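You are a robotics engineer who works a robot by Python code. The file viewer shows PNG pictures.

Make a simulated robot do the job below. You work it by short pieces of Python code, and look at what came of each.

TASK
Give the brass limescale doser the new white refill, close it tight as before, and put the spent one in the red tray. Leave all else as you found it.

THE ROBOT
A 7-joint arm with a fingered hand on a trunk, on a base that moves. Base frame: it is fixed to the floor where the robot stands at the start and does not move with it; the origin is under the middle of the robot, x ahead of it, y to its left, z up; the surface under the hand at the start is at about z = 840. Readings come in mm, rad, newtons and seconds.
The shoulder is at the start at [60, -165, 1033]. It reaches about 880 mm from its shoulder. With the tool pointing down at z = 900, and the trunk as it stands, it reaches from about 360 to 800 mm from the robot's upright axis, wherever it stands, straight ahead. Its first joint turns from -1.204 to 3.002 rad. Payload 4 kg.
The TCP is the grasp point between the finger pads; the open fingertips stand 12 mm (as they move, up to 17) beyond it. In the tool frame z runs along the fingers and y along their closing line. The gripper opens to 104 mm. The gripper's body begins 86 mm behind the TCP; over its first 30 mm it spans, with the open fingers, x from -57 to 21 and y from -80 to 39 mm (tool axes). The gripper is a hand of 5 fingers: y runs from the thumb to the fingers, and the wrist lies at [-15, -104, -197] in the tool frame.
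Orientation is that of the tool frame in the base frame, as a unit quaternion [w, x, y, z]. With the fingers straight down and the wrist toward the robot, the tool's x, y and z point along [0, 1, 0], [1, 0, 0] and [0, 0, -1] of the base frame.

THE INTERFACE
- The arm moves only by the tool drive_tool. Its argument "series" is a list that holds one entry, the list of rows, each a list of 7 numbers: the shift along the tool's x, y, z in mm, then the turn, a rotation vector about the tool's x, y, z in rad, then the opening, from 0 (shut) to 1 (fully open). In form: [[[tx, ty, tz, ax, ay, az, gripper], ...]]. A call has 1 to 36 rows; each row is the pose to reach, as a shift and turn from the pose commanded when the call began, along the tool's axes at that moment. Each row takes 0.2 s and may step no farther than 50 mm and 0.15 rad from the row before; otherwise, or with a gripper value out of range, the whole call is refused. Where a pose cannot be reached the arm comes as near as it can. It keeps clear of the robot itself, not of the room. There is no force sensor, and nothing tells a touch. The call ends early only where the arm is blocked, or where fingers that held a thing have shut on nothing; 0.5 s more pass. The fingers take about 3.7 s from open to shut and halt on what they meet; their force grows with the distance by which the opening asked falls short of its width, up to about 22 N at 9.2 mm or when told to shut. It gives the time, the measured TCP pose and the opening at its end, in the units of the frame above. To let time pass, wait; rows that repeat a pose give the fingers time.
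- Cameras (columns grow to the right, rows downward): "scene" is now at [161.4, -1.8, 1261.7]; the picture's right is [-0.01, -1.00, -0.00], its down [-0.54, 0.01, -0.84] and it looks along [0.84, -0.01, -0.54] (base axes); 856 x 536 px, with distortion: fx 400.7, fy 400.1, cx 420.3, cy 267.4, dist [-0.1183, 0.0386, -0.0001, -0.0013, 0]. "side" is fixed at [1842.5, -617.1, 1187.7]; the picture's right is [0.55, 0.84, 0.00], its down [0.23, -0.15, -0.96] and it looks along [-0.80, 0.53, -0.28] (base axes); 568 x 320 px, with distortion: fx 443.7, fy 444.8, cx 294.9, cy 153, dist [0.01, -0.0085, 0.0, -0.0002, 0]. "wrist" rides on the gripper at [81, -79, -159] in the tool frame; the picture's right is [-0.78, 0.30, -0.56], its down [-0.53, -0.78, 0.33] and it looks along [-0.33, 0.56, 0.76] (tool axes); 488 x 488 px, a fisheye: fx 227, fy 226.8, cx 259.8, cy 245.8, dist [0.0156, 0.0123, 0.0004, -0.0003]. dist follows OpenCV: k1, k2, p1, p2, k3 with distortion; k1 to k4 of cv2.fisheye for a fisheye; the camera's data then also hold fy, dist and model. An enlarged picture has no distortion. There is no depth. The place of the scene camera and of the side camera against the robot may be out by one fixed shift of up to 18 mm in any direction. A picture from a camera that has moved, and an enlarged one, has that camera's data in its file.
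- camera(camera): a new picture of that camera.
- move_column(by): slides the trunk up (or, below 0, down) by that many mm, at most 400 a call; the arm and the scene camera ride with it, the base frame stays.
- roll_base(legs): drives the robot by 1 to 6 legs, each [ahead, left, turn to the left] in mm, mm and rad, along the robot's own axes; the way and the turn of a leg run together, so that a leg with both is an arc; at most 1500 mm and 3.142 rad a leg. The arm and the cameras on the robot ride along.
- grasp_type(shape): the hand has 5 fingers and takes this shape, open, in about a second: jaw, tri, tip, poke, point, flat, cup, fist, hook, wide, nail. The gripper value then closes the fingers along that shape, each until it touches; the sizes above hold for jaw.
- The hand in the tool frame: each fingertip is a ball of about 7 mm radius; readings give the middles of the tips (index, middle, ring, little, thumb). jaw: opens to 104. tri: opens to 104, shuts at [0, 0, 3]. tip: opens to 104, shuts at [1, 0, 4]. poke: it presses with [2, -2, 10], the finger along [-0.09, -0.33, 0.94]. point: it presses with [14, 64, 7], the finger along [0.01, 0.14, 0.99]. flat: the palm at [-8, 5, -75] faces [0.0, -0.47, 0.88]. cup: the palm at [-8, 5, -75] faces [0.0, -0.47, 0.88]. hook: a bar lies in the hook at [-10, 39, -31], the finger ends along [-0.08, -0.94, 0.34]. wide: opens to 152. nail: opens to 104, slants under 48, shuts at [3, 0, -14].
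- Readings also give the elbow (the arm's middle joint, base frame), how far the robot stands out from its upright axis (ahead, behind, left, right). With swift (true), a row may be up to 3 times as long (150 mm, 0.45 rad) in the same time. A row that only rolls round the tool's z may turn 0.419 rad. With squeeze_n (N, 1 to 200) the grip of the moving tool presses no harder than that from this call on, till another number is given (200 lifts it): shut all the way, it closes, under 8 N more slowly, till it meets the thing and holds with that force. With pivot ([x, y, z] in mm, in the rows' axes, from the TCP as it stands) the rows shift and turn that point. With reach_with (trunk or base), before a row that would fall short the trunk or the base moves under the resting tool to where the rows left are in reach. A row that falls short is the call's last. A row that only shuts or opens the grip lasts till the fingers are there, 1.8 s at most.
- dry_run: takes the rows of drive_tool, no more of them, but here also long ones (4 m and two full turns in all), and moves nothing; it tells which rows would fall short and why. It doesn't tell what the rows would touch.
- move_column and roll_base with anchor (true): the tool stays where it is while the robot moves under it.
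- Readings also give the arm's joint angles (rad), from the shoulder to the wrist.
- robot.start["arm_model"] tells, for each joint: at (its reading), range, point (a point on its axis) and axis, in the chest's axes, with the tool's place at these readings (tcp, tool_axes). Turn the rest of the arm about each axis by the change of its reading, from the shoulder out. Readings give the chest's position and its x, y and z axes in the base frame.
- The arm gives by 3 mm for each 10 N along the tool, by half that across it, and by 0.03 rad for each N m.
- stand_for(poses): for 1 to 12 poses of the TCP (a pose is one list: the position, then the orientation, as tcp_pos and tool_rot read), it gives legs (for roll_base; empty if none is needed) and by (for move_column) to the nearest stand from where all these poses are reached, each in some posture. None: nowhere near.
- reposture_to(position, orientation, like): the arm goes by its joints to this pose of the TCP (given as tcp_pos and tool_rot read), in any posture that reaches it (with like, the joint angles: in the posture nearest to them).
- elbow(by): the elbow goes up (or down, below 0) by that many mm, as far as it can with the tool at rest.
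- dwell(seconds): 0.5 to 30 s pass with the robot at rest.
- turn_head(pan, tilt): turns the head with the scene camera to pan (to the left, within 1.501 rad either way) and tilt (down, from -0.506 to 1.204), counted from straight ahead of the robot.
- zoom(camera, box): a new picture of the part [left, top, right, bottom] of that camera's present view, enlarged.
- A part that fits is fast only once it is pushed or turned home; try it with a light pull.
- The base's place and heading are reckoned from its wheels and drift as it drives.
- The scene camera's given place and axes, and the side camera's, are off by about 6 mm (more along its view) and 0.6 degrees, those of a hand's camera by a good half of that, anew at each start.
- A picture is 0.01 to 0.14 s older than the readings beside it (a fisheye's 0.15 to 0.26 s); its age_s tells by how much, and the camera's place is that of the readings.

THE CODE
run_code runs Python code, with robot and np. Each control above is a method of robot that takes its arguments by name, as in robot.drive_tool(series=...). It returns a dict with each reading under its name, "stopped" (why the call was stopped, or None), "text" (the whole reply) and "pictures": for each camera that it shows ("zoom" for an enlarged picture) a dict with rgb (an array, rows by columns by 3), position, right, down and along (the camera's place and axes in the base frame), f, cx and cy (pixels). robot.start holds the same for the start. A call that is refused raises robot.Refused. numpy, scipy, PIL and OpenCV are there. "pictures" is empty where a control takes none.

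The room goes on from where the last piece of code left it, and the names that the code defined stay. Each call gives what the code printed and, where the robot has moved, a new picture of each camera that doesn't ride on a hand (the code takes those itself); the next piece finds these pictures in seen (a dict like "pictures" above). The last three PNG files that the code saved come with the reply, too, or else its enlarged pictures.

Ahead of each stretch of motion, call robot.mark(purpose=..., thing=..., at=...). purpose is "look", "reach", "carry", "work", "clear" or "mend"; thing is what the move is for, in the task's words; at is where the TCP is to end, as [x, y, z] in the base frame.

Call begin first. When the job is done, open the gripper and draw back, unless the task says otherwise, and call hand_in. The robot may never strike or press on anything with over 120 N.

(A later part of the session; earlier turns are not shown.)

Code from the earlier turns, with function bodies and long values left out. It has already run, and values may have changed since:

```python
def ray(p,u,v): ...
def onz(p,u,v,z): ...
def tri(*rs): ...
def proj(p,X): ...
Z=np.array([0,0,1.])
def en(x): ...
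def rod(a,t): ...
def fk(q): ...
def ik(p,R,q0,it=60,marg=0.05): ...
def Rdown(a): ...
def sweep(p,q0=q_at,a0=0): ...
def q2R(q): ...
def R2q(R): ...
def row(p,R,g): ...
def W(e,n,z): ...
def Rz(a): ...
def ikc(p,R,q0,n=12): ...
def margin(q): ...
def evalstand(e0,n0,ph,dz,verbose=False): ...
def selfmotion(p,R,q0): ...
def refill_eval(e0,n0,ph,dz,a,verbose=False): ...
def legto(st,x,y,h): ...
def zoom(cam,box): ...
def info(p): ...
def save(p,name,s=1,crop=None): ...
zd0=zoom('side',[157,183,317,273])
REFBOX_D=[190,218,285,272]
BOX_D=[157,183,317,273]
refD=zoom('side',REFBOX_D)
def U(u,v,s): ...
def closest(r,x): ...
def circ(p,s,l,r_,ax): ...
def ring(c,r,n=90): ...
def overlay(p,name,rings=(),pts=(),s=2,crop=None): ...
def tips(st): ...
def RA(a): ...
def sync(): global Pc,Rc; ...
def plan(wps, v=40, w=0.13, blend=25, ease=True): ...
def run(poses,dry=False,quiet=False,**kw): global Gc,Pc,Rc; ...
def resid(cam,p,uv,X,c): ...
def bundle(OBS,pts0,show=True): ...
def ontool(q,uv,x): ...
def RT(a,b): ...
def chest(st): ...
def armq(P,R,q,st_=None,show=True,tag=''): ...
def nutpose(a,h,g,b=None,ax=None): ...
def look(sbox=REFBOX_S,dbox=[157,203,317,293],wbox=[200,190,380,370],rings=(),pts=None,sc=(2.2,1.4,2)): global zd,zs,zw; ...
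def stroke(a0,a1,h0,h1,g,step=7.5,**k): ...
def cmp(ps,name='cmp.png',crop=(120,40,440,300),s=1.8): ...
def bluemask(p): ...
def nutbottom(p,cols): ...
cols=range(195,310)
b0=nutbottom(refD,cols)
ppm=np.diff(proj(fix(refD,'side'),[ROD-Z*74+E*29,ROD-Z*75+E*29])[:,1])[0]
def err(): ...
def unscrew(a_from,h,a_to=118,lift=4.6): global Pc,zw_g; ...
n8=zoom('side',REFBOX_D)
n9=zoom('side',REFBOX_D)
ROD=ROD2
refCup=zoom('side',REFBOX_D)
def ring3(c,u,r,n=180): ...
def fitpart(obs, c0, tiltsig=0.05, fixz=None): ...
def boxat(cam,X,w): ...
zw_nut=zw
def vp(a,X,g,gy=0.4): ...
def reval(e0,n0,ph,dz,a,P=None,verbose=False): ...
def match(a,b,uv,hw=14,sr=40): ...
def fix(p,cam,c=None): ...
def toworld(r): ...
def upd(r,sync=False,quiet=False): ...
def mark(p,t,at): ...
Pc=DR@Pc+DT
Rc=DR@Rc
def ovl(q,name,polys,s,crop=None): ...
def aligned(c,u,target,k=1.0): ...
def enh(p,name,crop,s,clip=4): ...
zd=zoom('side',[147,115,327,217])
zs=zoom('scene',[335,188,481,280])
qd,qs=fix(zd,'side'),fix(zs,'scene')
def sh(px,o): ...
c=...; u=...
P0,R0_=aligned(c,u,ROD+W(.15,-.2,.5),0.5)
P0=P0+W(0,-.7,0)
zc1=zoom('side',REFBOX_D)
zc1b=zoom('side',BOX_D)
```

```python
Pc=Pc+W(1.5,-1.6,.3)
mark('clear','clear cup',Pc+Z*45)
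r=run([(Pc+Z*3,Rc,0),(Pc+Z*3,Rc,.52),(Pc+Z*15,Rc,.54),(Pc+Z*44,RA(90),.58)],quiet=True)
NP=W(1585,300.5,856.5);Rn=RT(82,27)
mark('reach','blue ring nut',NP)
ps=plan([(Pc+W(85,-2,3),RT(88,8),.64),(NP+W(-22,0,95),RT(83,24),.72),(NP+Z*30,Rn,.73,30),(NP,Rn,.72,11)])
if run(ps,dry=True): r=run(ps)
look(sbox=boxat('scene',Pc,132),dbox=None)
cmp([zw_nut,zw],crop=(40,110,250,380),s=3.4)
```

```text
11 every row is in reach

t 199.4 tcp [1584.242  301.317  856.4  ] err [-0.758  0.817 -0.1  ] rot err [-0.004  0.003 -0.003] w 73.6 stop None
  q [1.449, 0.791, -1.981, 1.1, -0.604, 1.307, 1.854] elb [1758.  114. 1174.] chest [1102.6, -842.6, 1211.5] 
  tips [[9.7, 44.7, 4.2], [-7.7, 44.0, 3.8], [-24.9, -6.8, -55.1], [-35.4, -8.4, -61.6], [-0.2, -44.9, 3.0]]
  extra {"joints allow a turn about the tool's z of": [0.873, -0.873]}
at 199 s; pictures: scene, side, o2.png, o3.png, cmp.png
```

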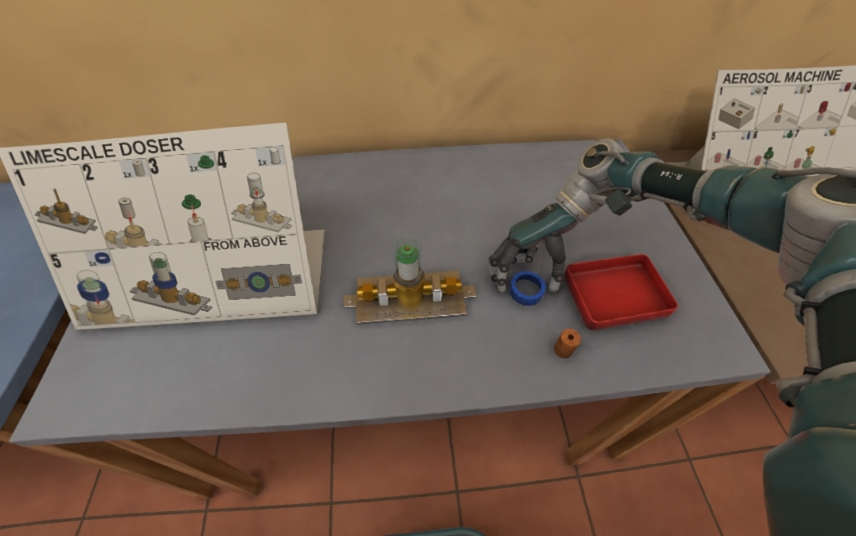

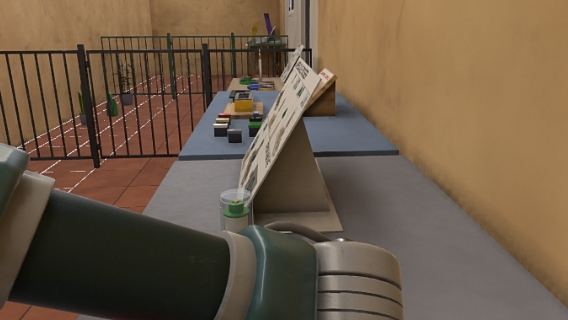

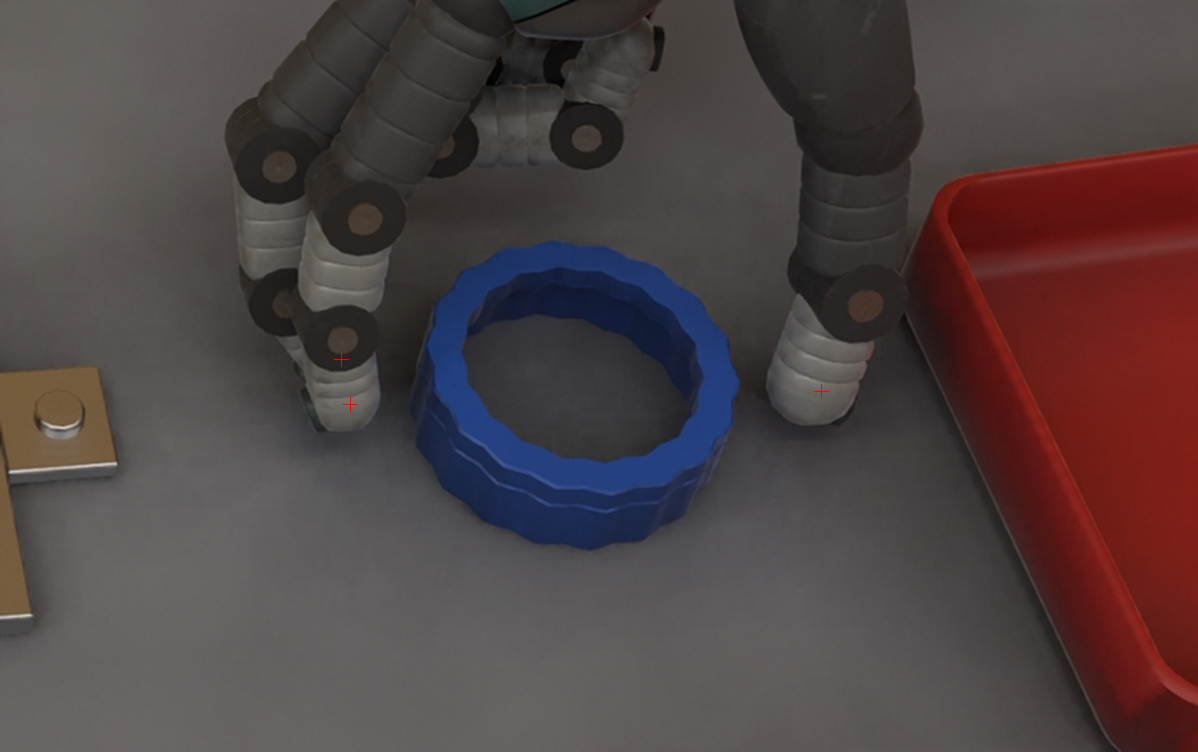

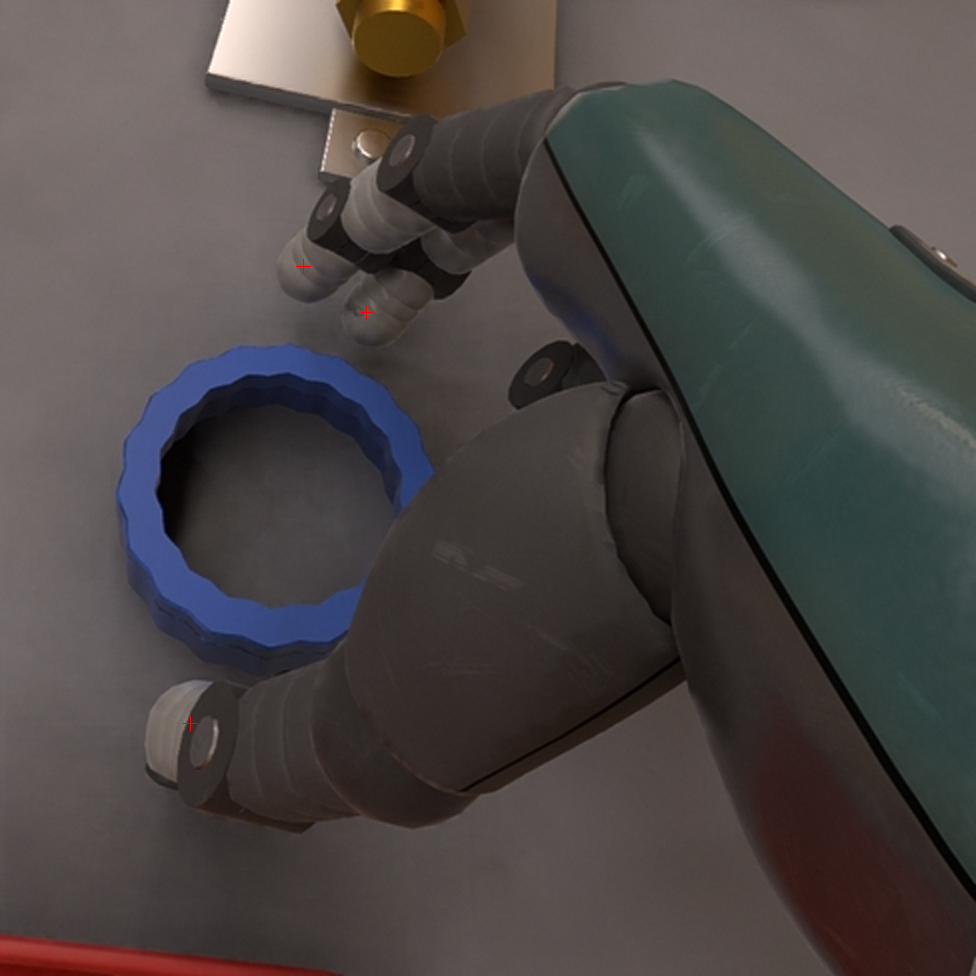

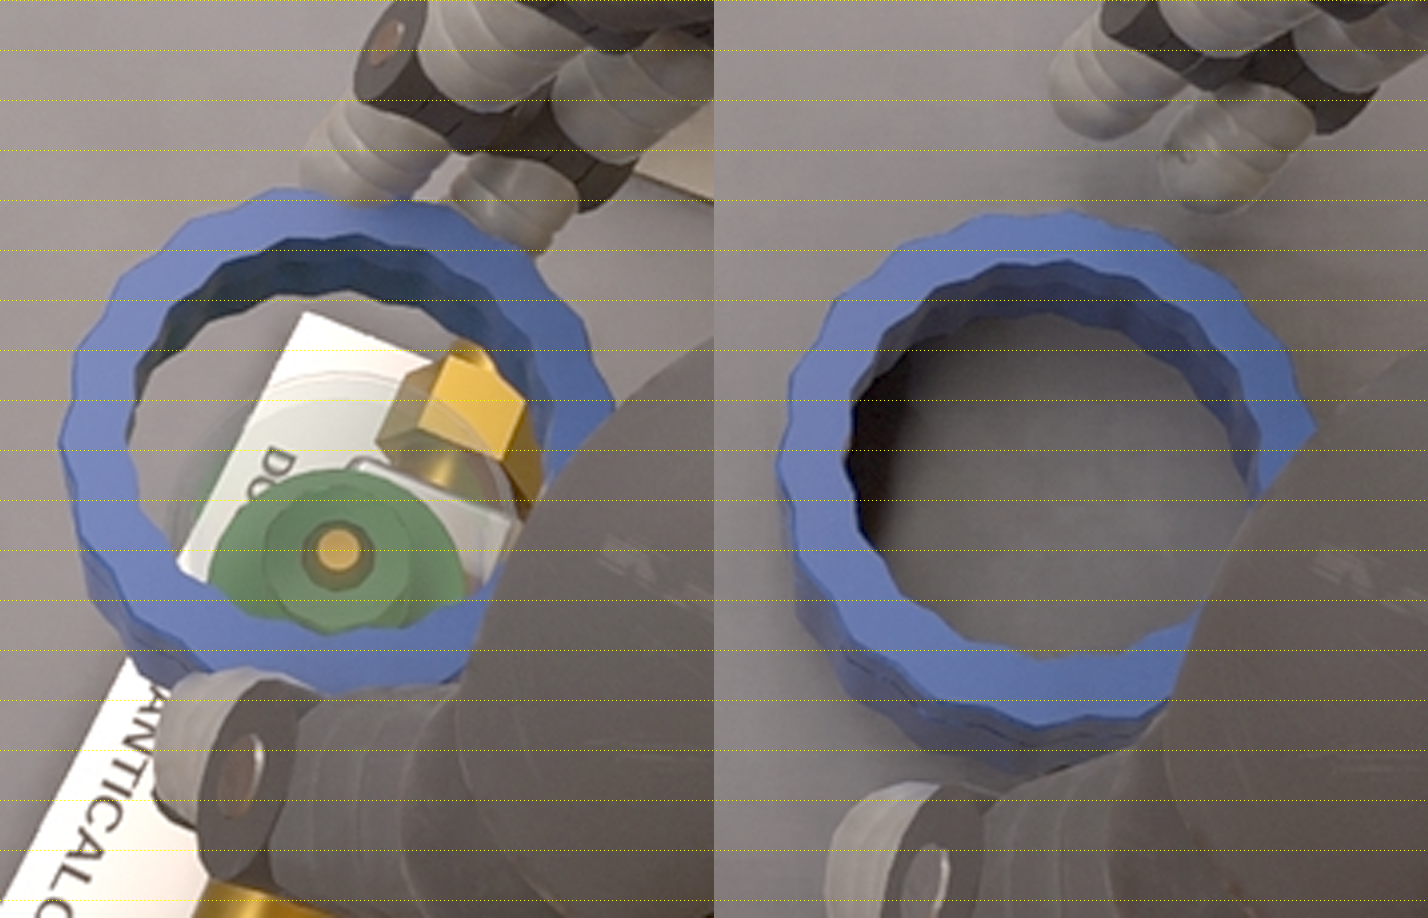

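```python
G1=Pc+W(1.8,-.2,-1.4)
Hn=nutpose(114,30,.3,b=26)
mark('carry','blue ring nut',Hn[0])
r=run([(G1,Rc,.62),(G1,Rc,.3),(G1+Z*6,Rc,.3),(G1+Z*22,Rc,.3)],squeeze_n=200)
if 41<r['width']<52 and not r['stopped']:
    ps=plan([(G1+W(-22,0,95),RT(90,26),.3),(Hn[0]+W(70,-2,6),RT(105,26),.3),Hn+(24,)],v=36)
    if run(ps+[nutpose(114,-54,.3,b=26)],dry=True): r=run(ps)
look(sbox=[340,200,476,286],dbox=[167,152,307,231],rings=[(ROD+Z*8.8,19.3)],pts=[],sc=(2.6,1.6,2))
```

```text
t 201.5 tcp [1587.22   298.944  879.3  ] err [ 0.42  -1.356  2.2  ] rot err [-0.003  0.003 -0.001] w 46.1 stop None
  q [1.494, 0.824, -1.977, 1.152, -0.616, 1.319, 1.892] elb [1768.  102. 1183.] chest [1102.5, -842.9, 1211.5] 
  tips [[8.6, 32.3, 3.7], [-9.2, 31.4, 4.3], [-24.5, -7.5, -63.6], [-36.4, -6.4, -69.1], [-0.3, -32.8, 2.4]]
  extra {"joints allow a turn about the tool's z of": [0.873, -0.873]}
11 every row is in reach

t 204.1 tcp [1385.423  308.546 1005.   ] err [ 0.059 -0.263  1.747] rot err [0.001 0.004 0.001] w 45.6 stop None
  q [1.667, 0.332, -1.883, 1.063, -0.611, 1.592, 1.934] elb [1619.  184. 1236.] chest [1102.8, -840.9, 1211.9] 
  tips [[8.6, 32.3, 3.7], [-9.2, 31.4, 4.3], [-24.6, -5.2, -65.3], [-36.8, -5.5, -69.6], [-0.1, -32.3, 2.3]]
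  extra {"joints allow a turn about the tool's z of": [1.222, -0.524]}
at 204 s; pictures: scene, side, o1.png, o2.png, o3.png
```

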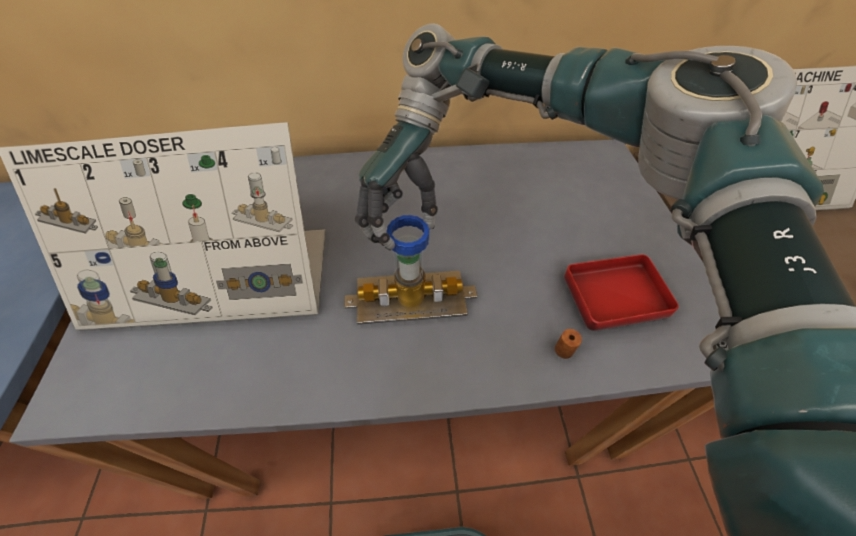

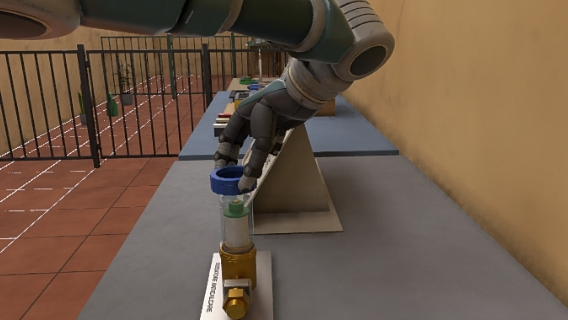

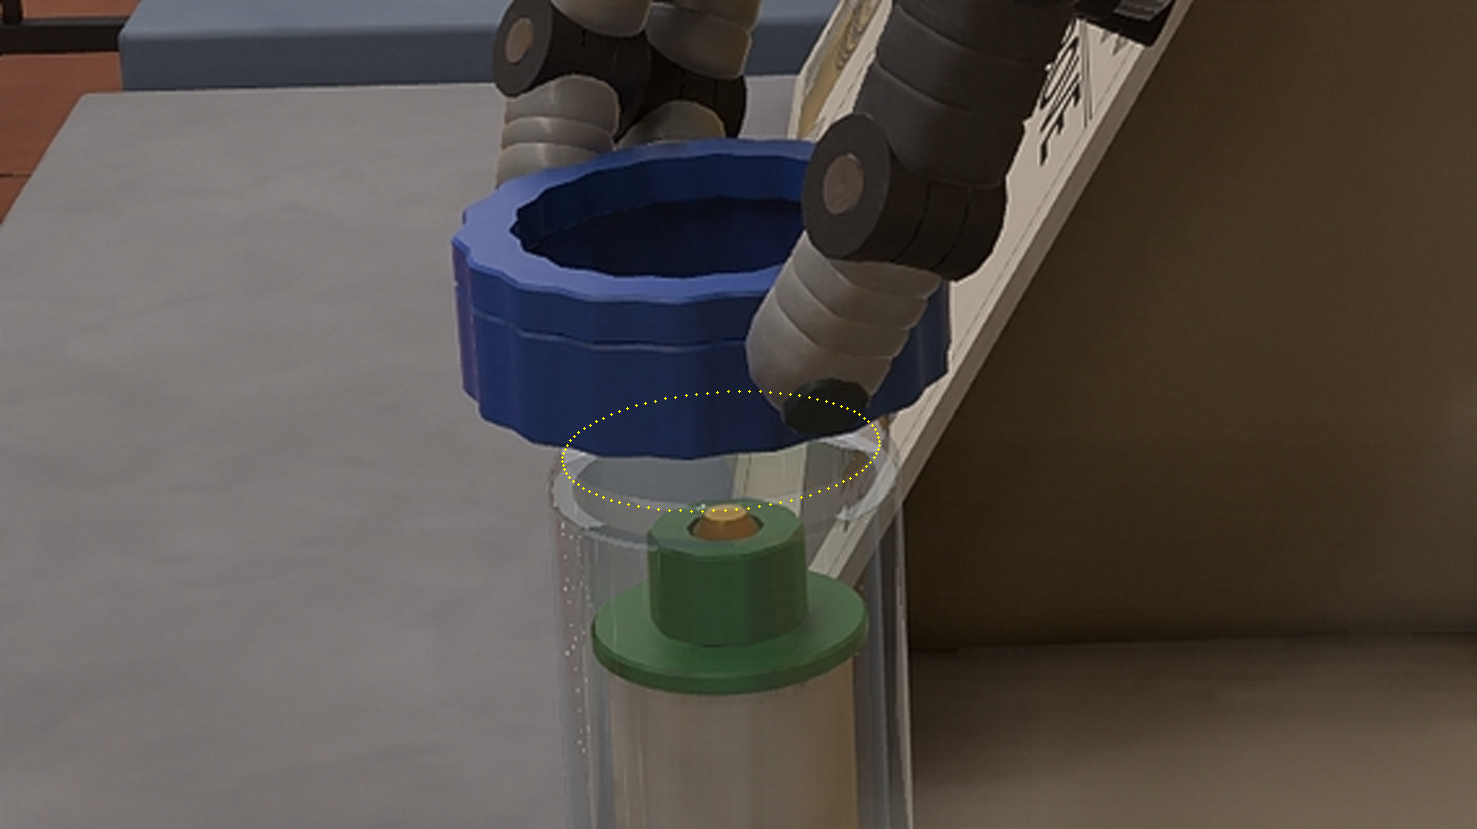

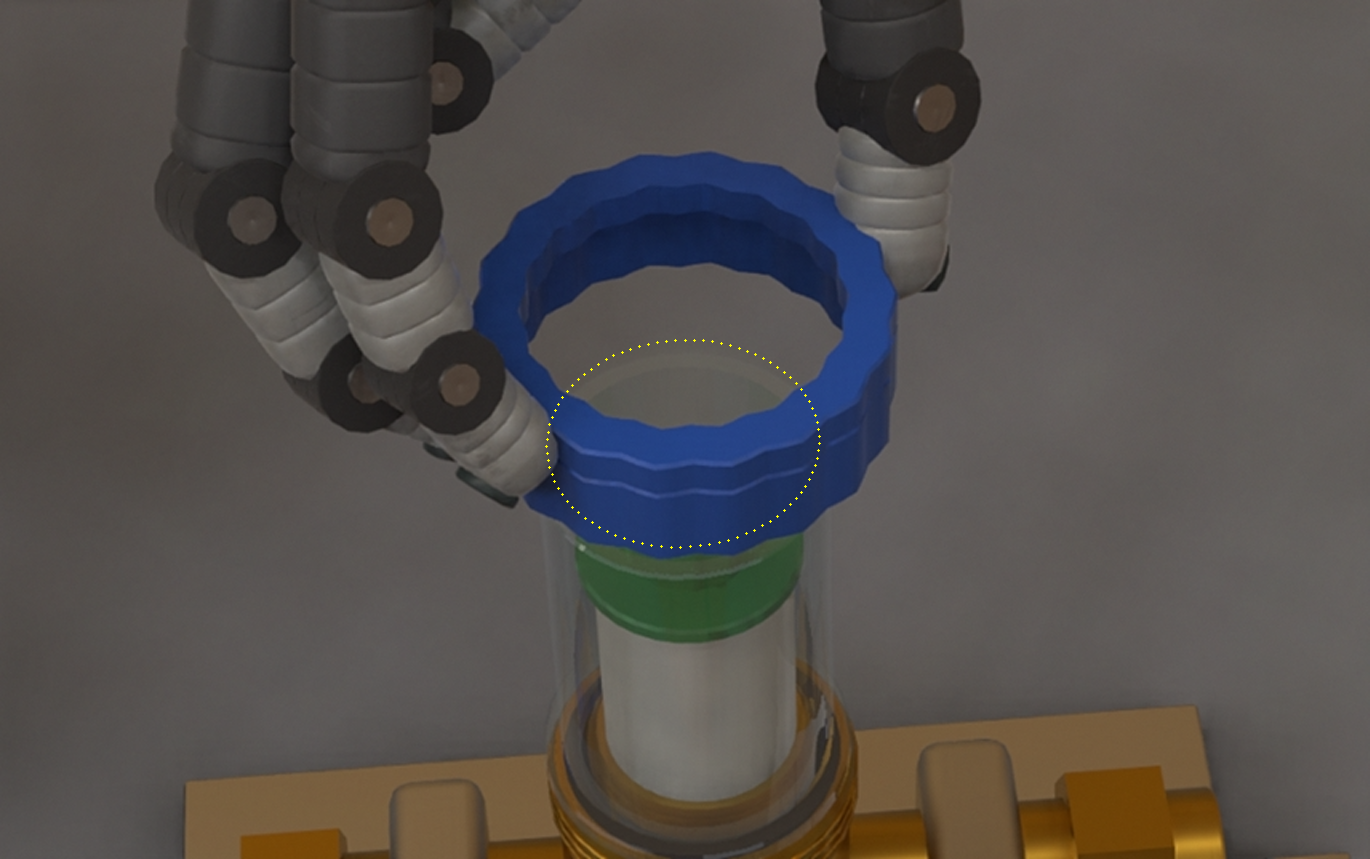

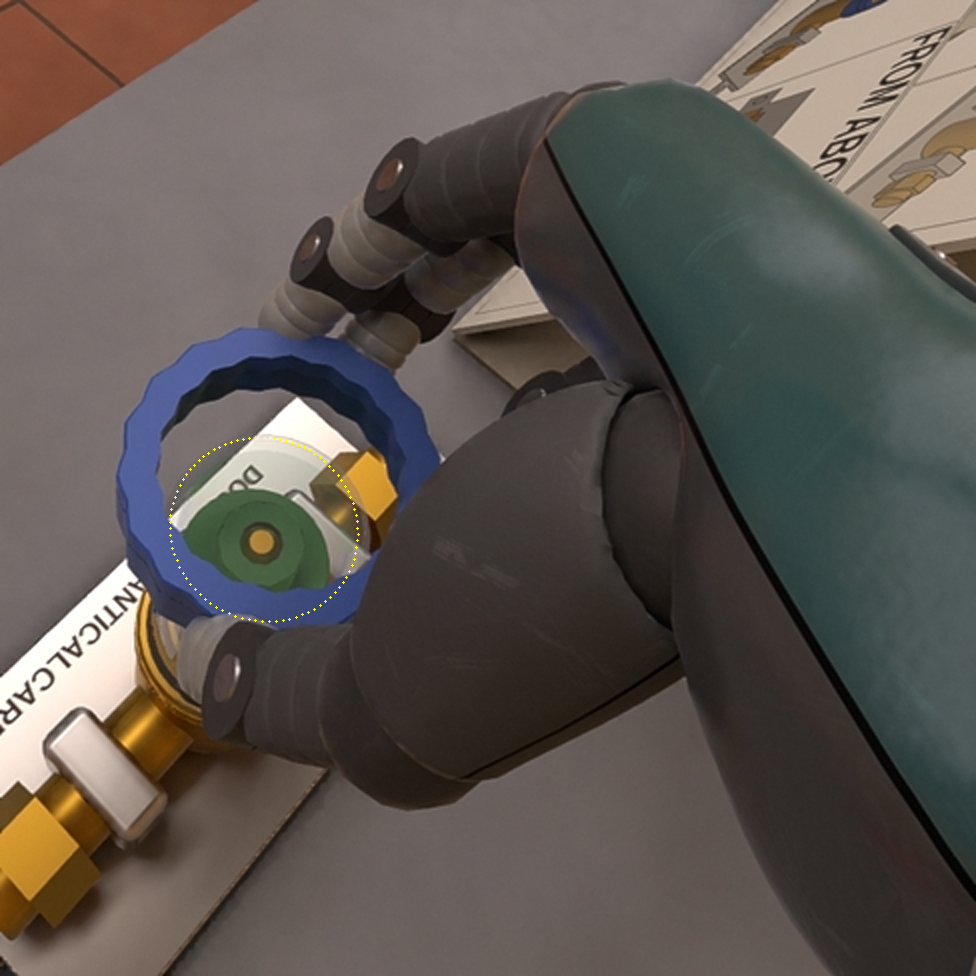

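```python
qd,qs=fix(zd,'side'),fix(zs,'scene')
RP_=29.5
c,u=fitpart([(qs,1.6,0,RP_,[(640,155),(712,152),(780,166),(575,175),(517,214),(483,259),(473,310),(881,243),(897,293),(885,350),(858,398),(800,438),(731,463),(660,466),(595,452)]),
(qs,1.6,-19,RP_,[(665,558),(735,555),(805,531),(858,491),(888,440),(598,543)]),
(qd,2.6,0,RP_,[(452,240),(466,208),(510,180),(606,153),(700,141),(750,139),(520,283),(590,297),(680,301)]),
(qd,2.6,-19,RP_,[(480,417),(530,442),(600,456),(690,458),(770,449),(920,398),(947,371)])],ROD+Z*39)
print(en(c-ROD))
pol=[ring3(c,u,RP_,60),ring3(c-u*19,u,RP_,60),ring3(ROD+Z*8.8,Z,19.3,40),ring3(ROD-Z*67,Z,24.3,40)]
ovl(qd,'o1.png',pol,2.6,(400,80,1020,720));ovl(qs,'o2.png',pol,1.6,(420,100,960,859))
```

```text
centre [1386.543  306.365 1009.112] tilt deg [-0.388  1.128] rms 0.37962360632940123
[ 1.011 -1.329 39.   ]
at 204 s; pictures: o1.png, o2.png
```

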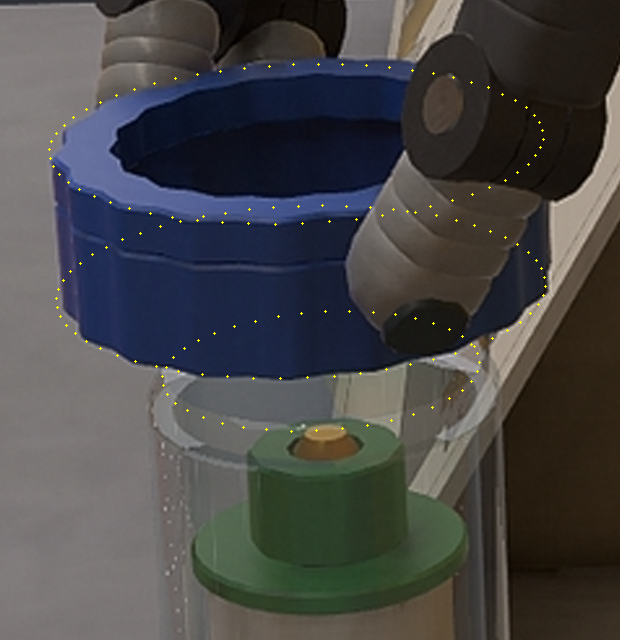

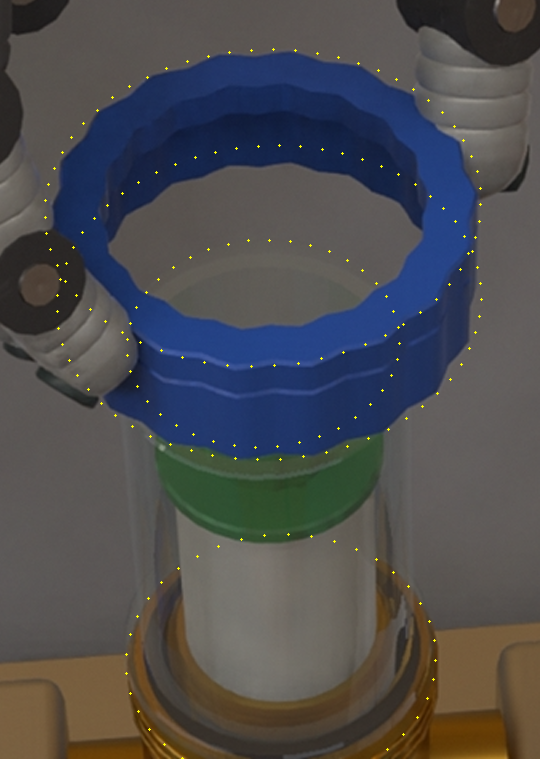

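```python
P0,R0_=aligned(c,u,ROD+W(.1,-.2,0),0.9)
mark('work','blue ring nut',P0-Z*46)
r=run([(P0+Z*z_,R0_,.3) for z_ in (35,28,21,15,11,7,3,-3,-11,-20,-28,-35,-39)])
look(sbox=[345,225,477,307],dbox=[167,195,307,274],rings=[(ROD-Z*39,29.5),(ROD-Z*58,29.5)],pts=[],sc=(2.6,1.6,2))
```

```text
t 207.0 tcp [1384.382  310.484  925.4  ] err [-0.037  0.443  0.096] rot err [-0.     0.007 -0.002] w 45.6 stop None
  q [1.538, 0.297, -1.909, 0.993, -0.67, 1.51, 1.836] elb [1611.  185. 1192.] chest [1102.8, -841.2, 1211.9] 
  tips [[8.9, 31.4, 3.8], [-9.2, 31.4, 4.3], [-24.6, -5.2, -65.3], [-36.8, -5.5, -69.6], [-0.1, -32.3, 2.3]]
  extra {"joints allow a turn about the tool's z of": [1.047, -0.524]}
at 207 s; pictures: scene, side, o1.png, o2.png, o3.png
```

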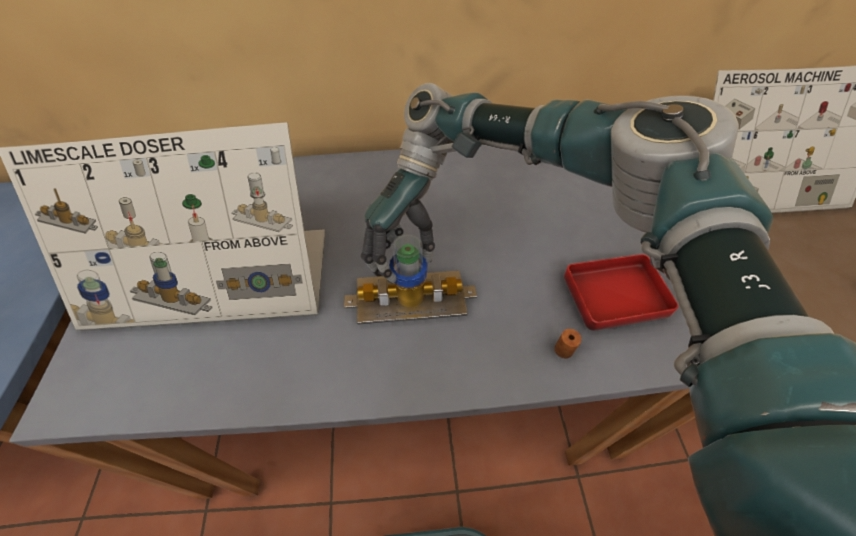

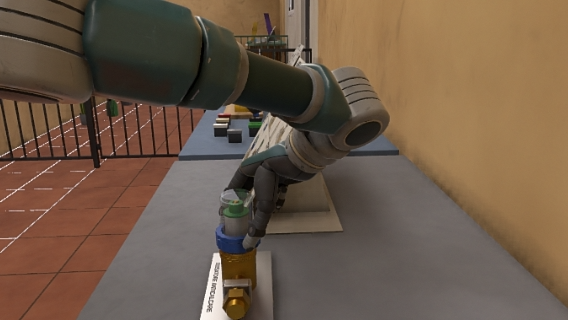

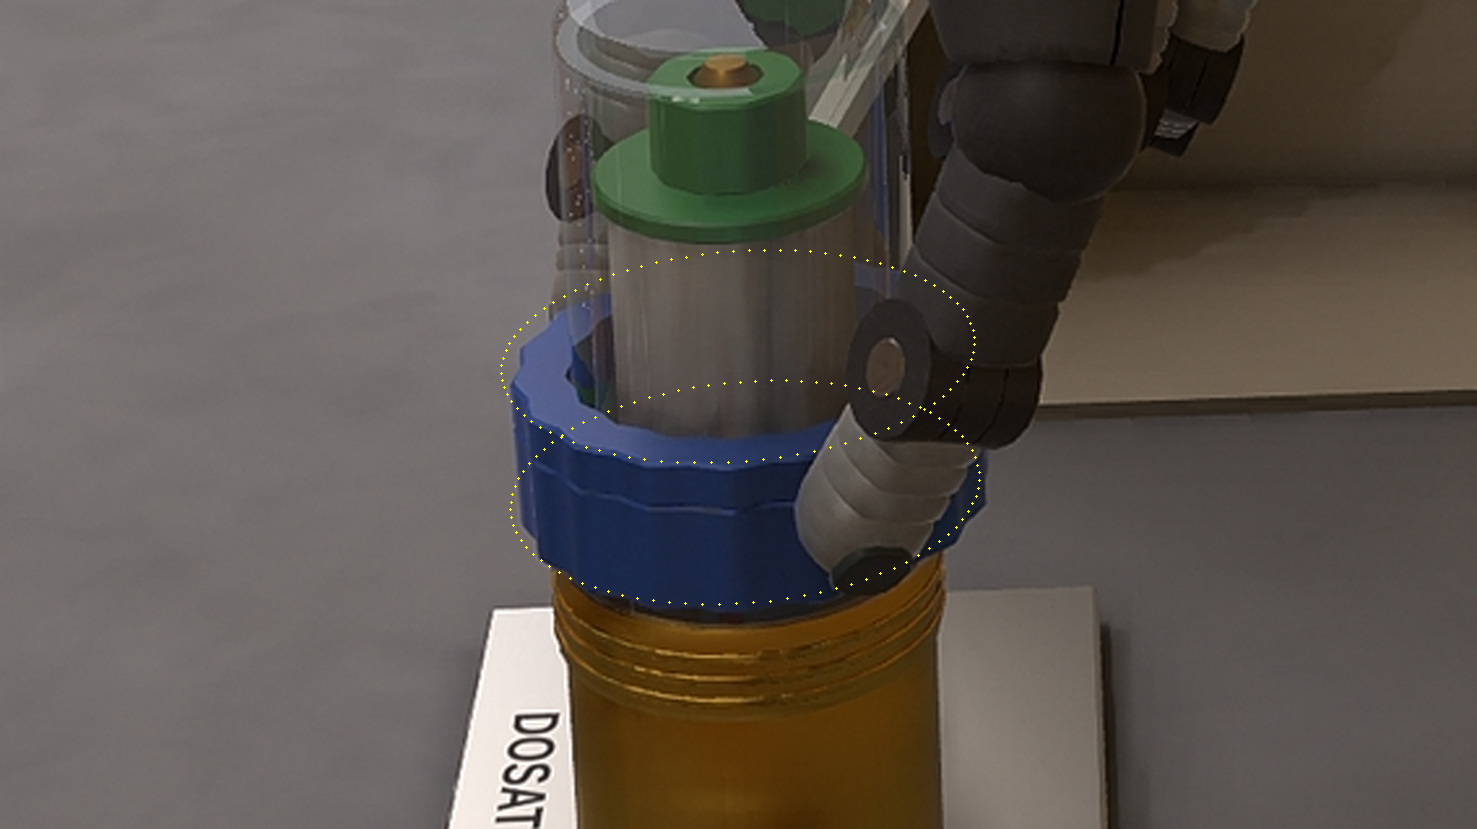

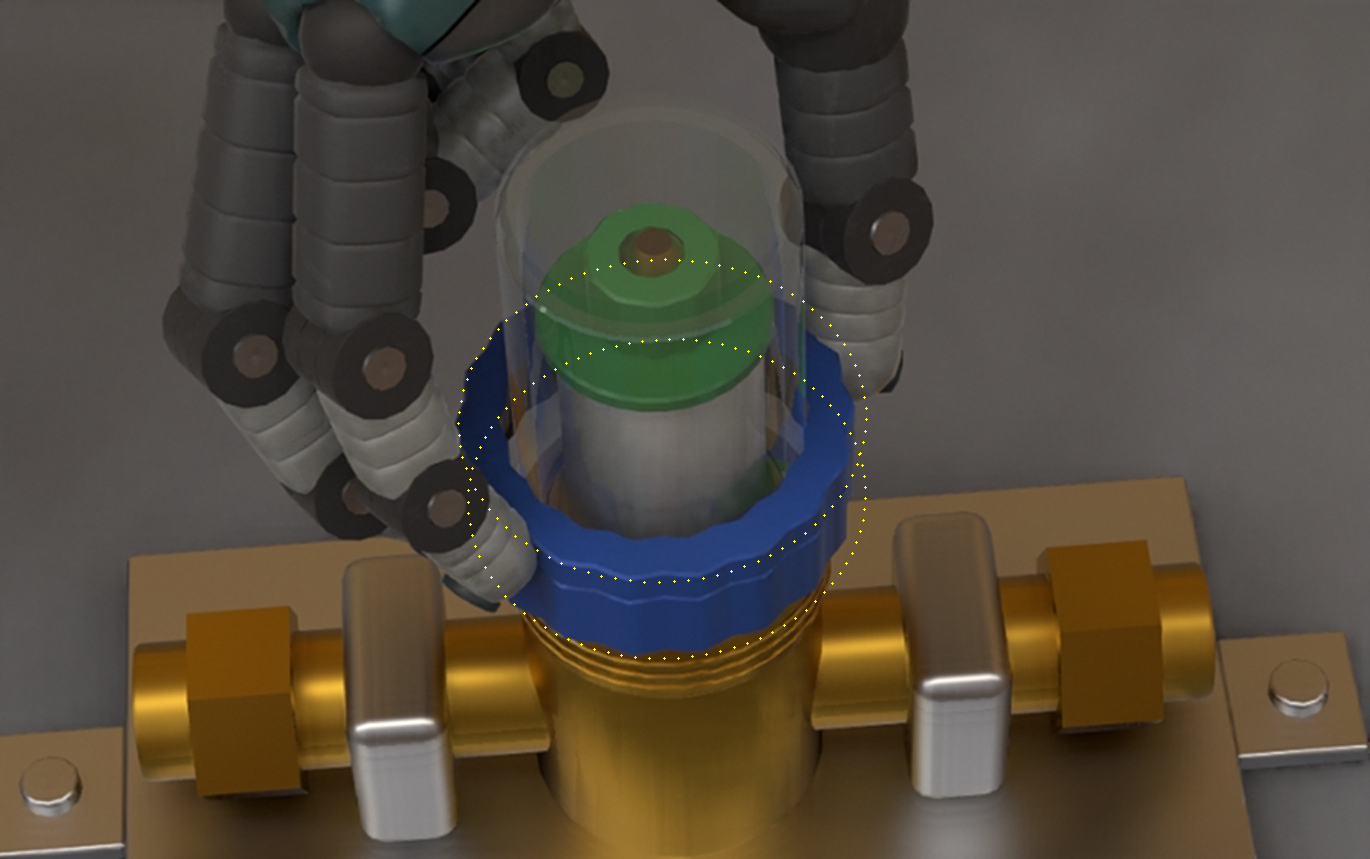

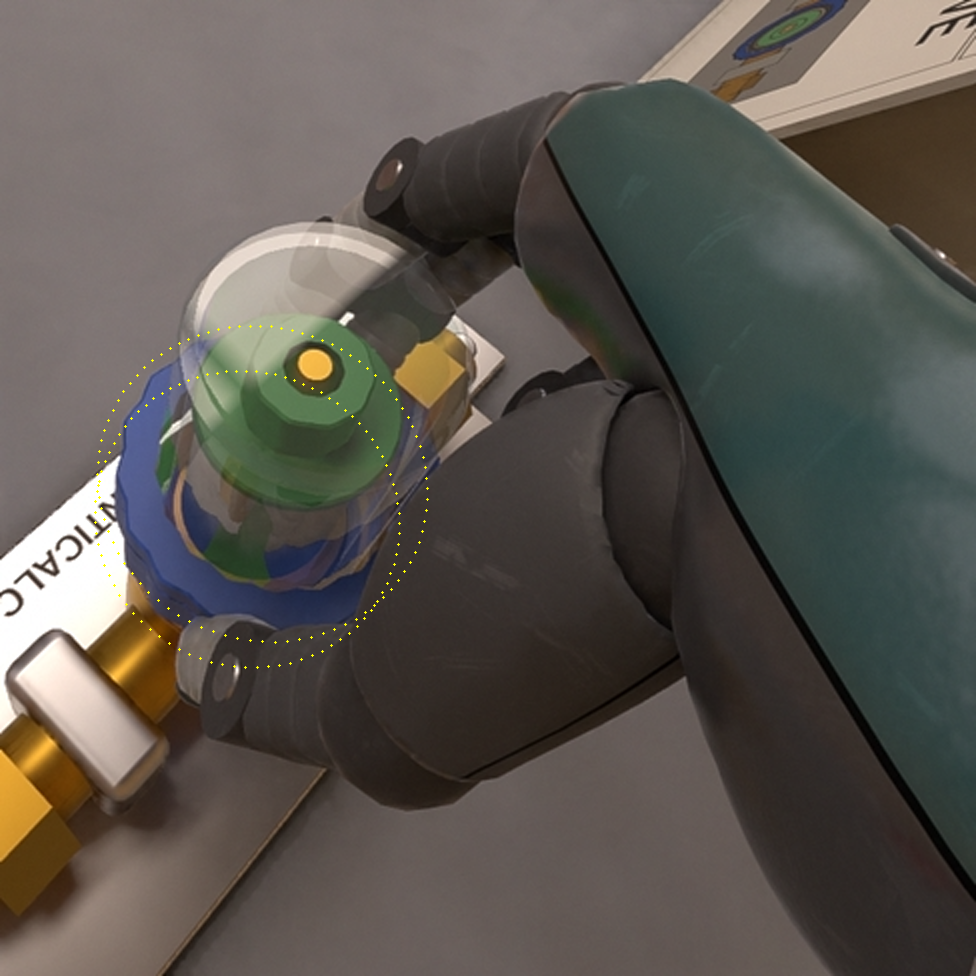

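```python
P0=P0+W(.7,-1.1,0)
r=run([(P0+Z*z_,R0_,.3) for z_ in (-40.5,-43,-45.5,-47.5)])
m0=zoom('side',REFBOX_D);print((b0-nutbottom(m0,cols)).mean()/ppm)
look(sbox=[345,225,477,307],dbox=None,rings=[(ROD-Z*46.3,29.3),(ROD-Z*65.3,29.3)],pts=[],sc=(2.6,1.6,2))
cmp([n8,n9,m0])
```

```text
t 208.0 tcp [1384.976  308.533  918.8  ] err [-0.142 -0.408  1.996] rot err [-0.     0.007 -0.002] w 45.4 stop None
  q [1.527, 0.298, -1.911, 0.993, -0.675, 1.503, 1.829] elb [1608.  190. 1187.] chest [1102.6, -841.3, 1212.0] 
  tips [[9.4, 31.2, 4.5], [-9.2, 31.4, 4.3], [-24.6, -5.2, -65.3], [-36.8, -5.5, -69.6], [-0.1, -32.3, 2.3]]
  extra {"joints allow a turn about the tool's z of": [1.047, -0.524]}
8.986886019582343
at 208 s; pictures: scene, side, o2.png, o3.png, cmp.png
```

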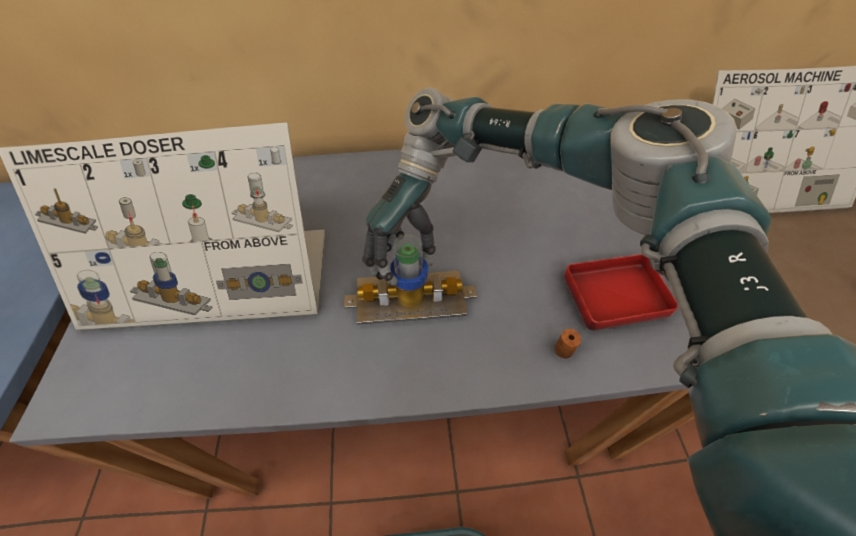

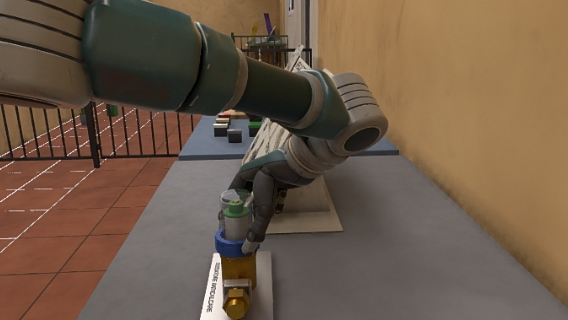

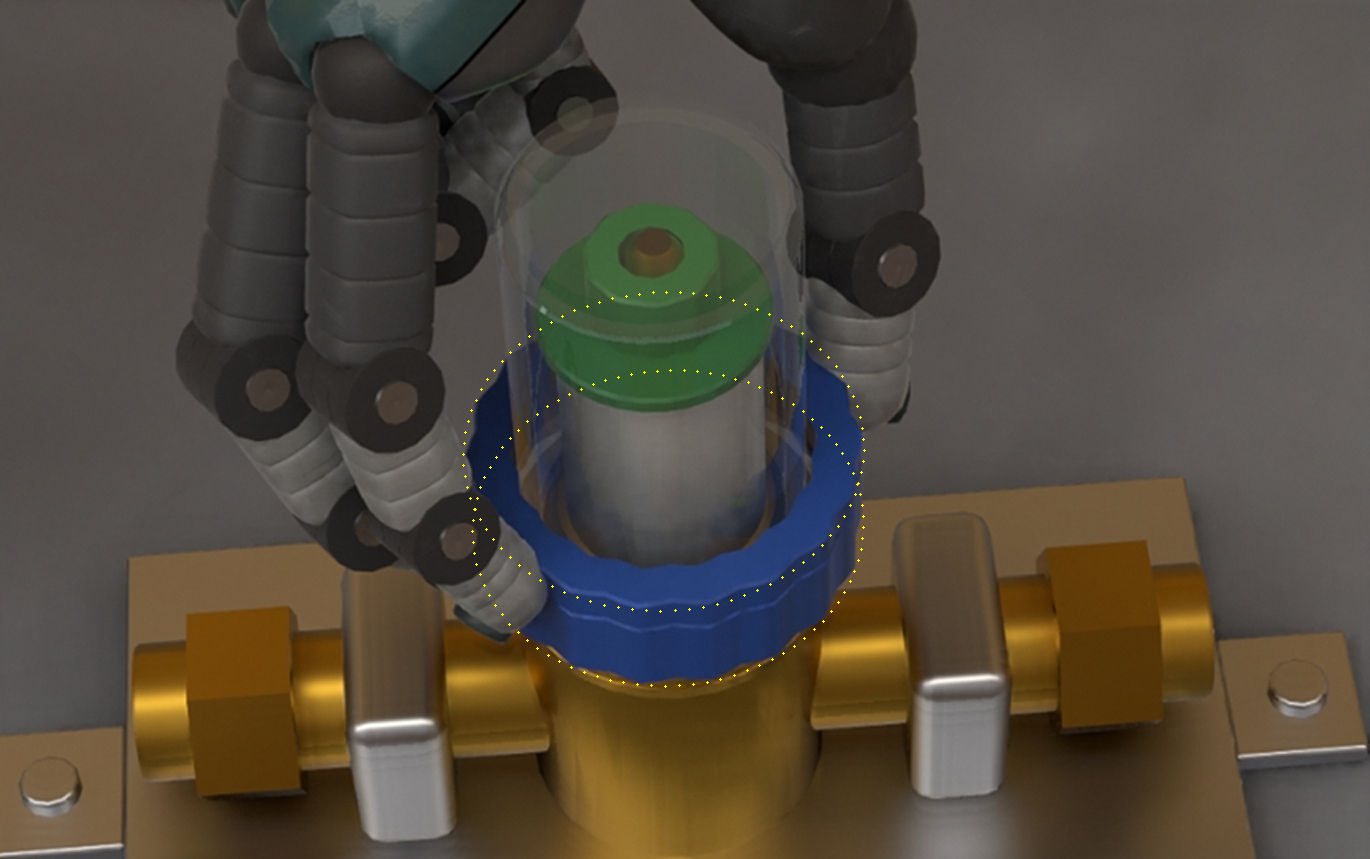

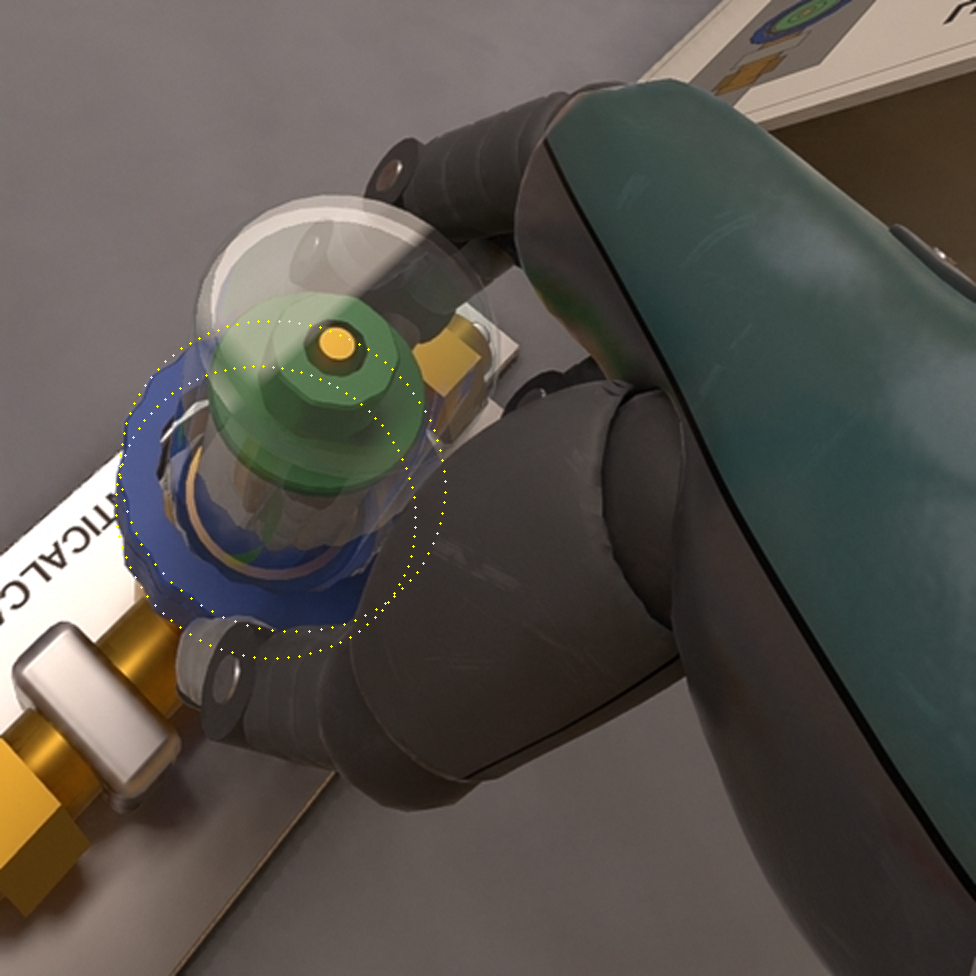

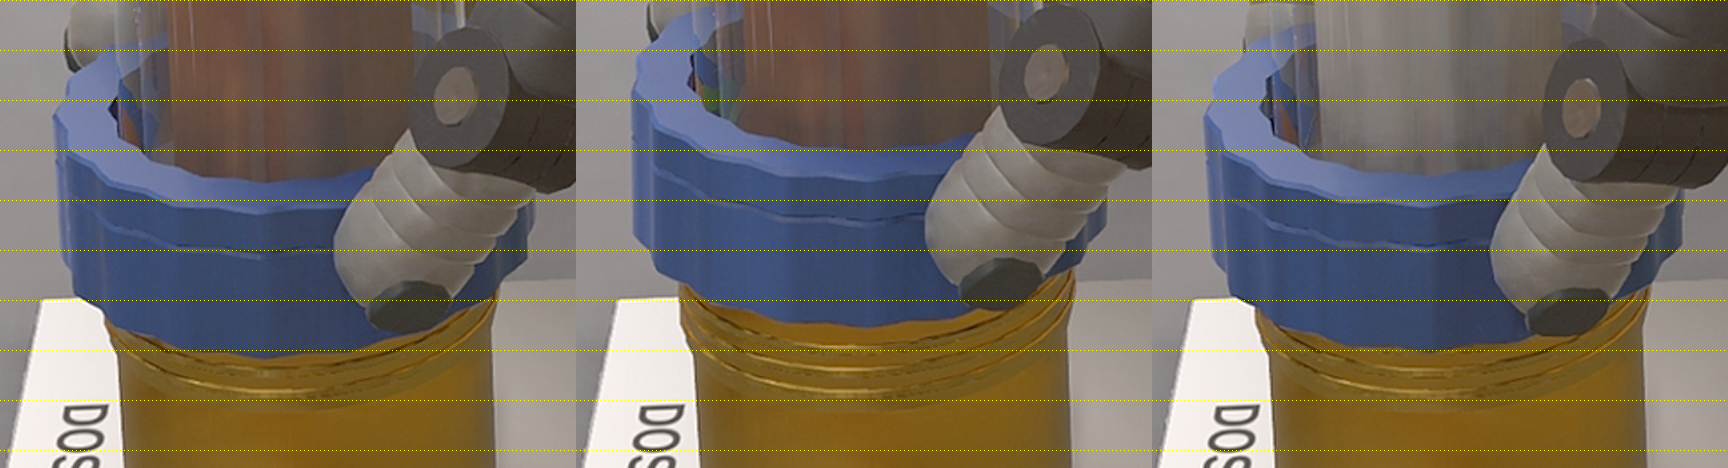

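```python
def turnabout(deg,dz,g,step=8.0):
    n=int(np.ceil(abs(deg)/step))+1
    s=np.ones(n);s[0]=s[-1]=.5;t=np.cumsum(s)/s.sum()
    return [(ROD+Rz(np.radians(deg*x))@(Pc-ROD)+Z*dz*x,Rz(np.radians(deg*x))@Rc,g) for x in t]
for deg in (-164,-150,-120,-90):
    ps=turnabout(deg,deg/120,.3)
    if run(ps,dry=True):
        r=run(ps);break
print(deg)
m1=zoom('side',REFBOX_D);print((b0-nutbottom(m1,cols))[40:].mean()/ppm)
look(sbox=None,dbox=None,pts=[])
cmp([refD,m0,m1])
```

```text
22 every row is in reach

t 213.7 tcp [1387.365  306.411  917.1  ] err [ 1.091 -0.198  1.663] rot err [ 0.004 -0.001  0.005] w 45.4 stop None
  q [1.559, 0.461, -1.962, 2.082, 0.684, -1.618, 2.784] elb [1664.  171. 1198.] chest [1102.1, -841.8, 1212.2] 
  tips [[8.1, 31.0, 3.6], [-9.2, 31.4, 4.3], [-25.5, -3.7, -64.7], [-36.8, -5.5, -69.6], [-0.5, -33.5, 2.9]]
  extra {"joints allow a turn about the tool's z of": [0.698, -6.283]}
-164
7.750025361355035
at 214 s; pictures: scene, side, o3.png, cmp.png
```

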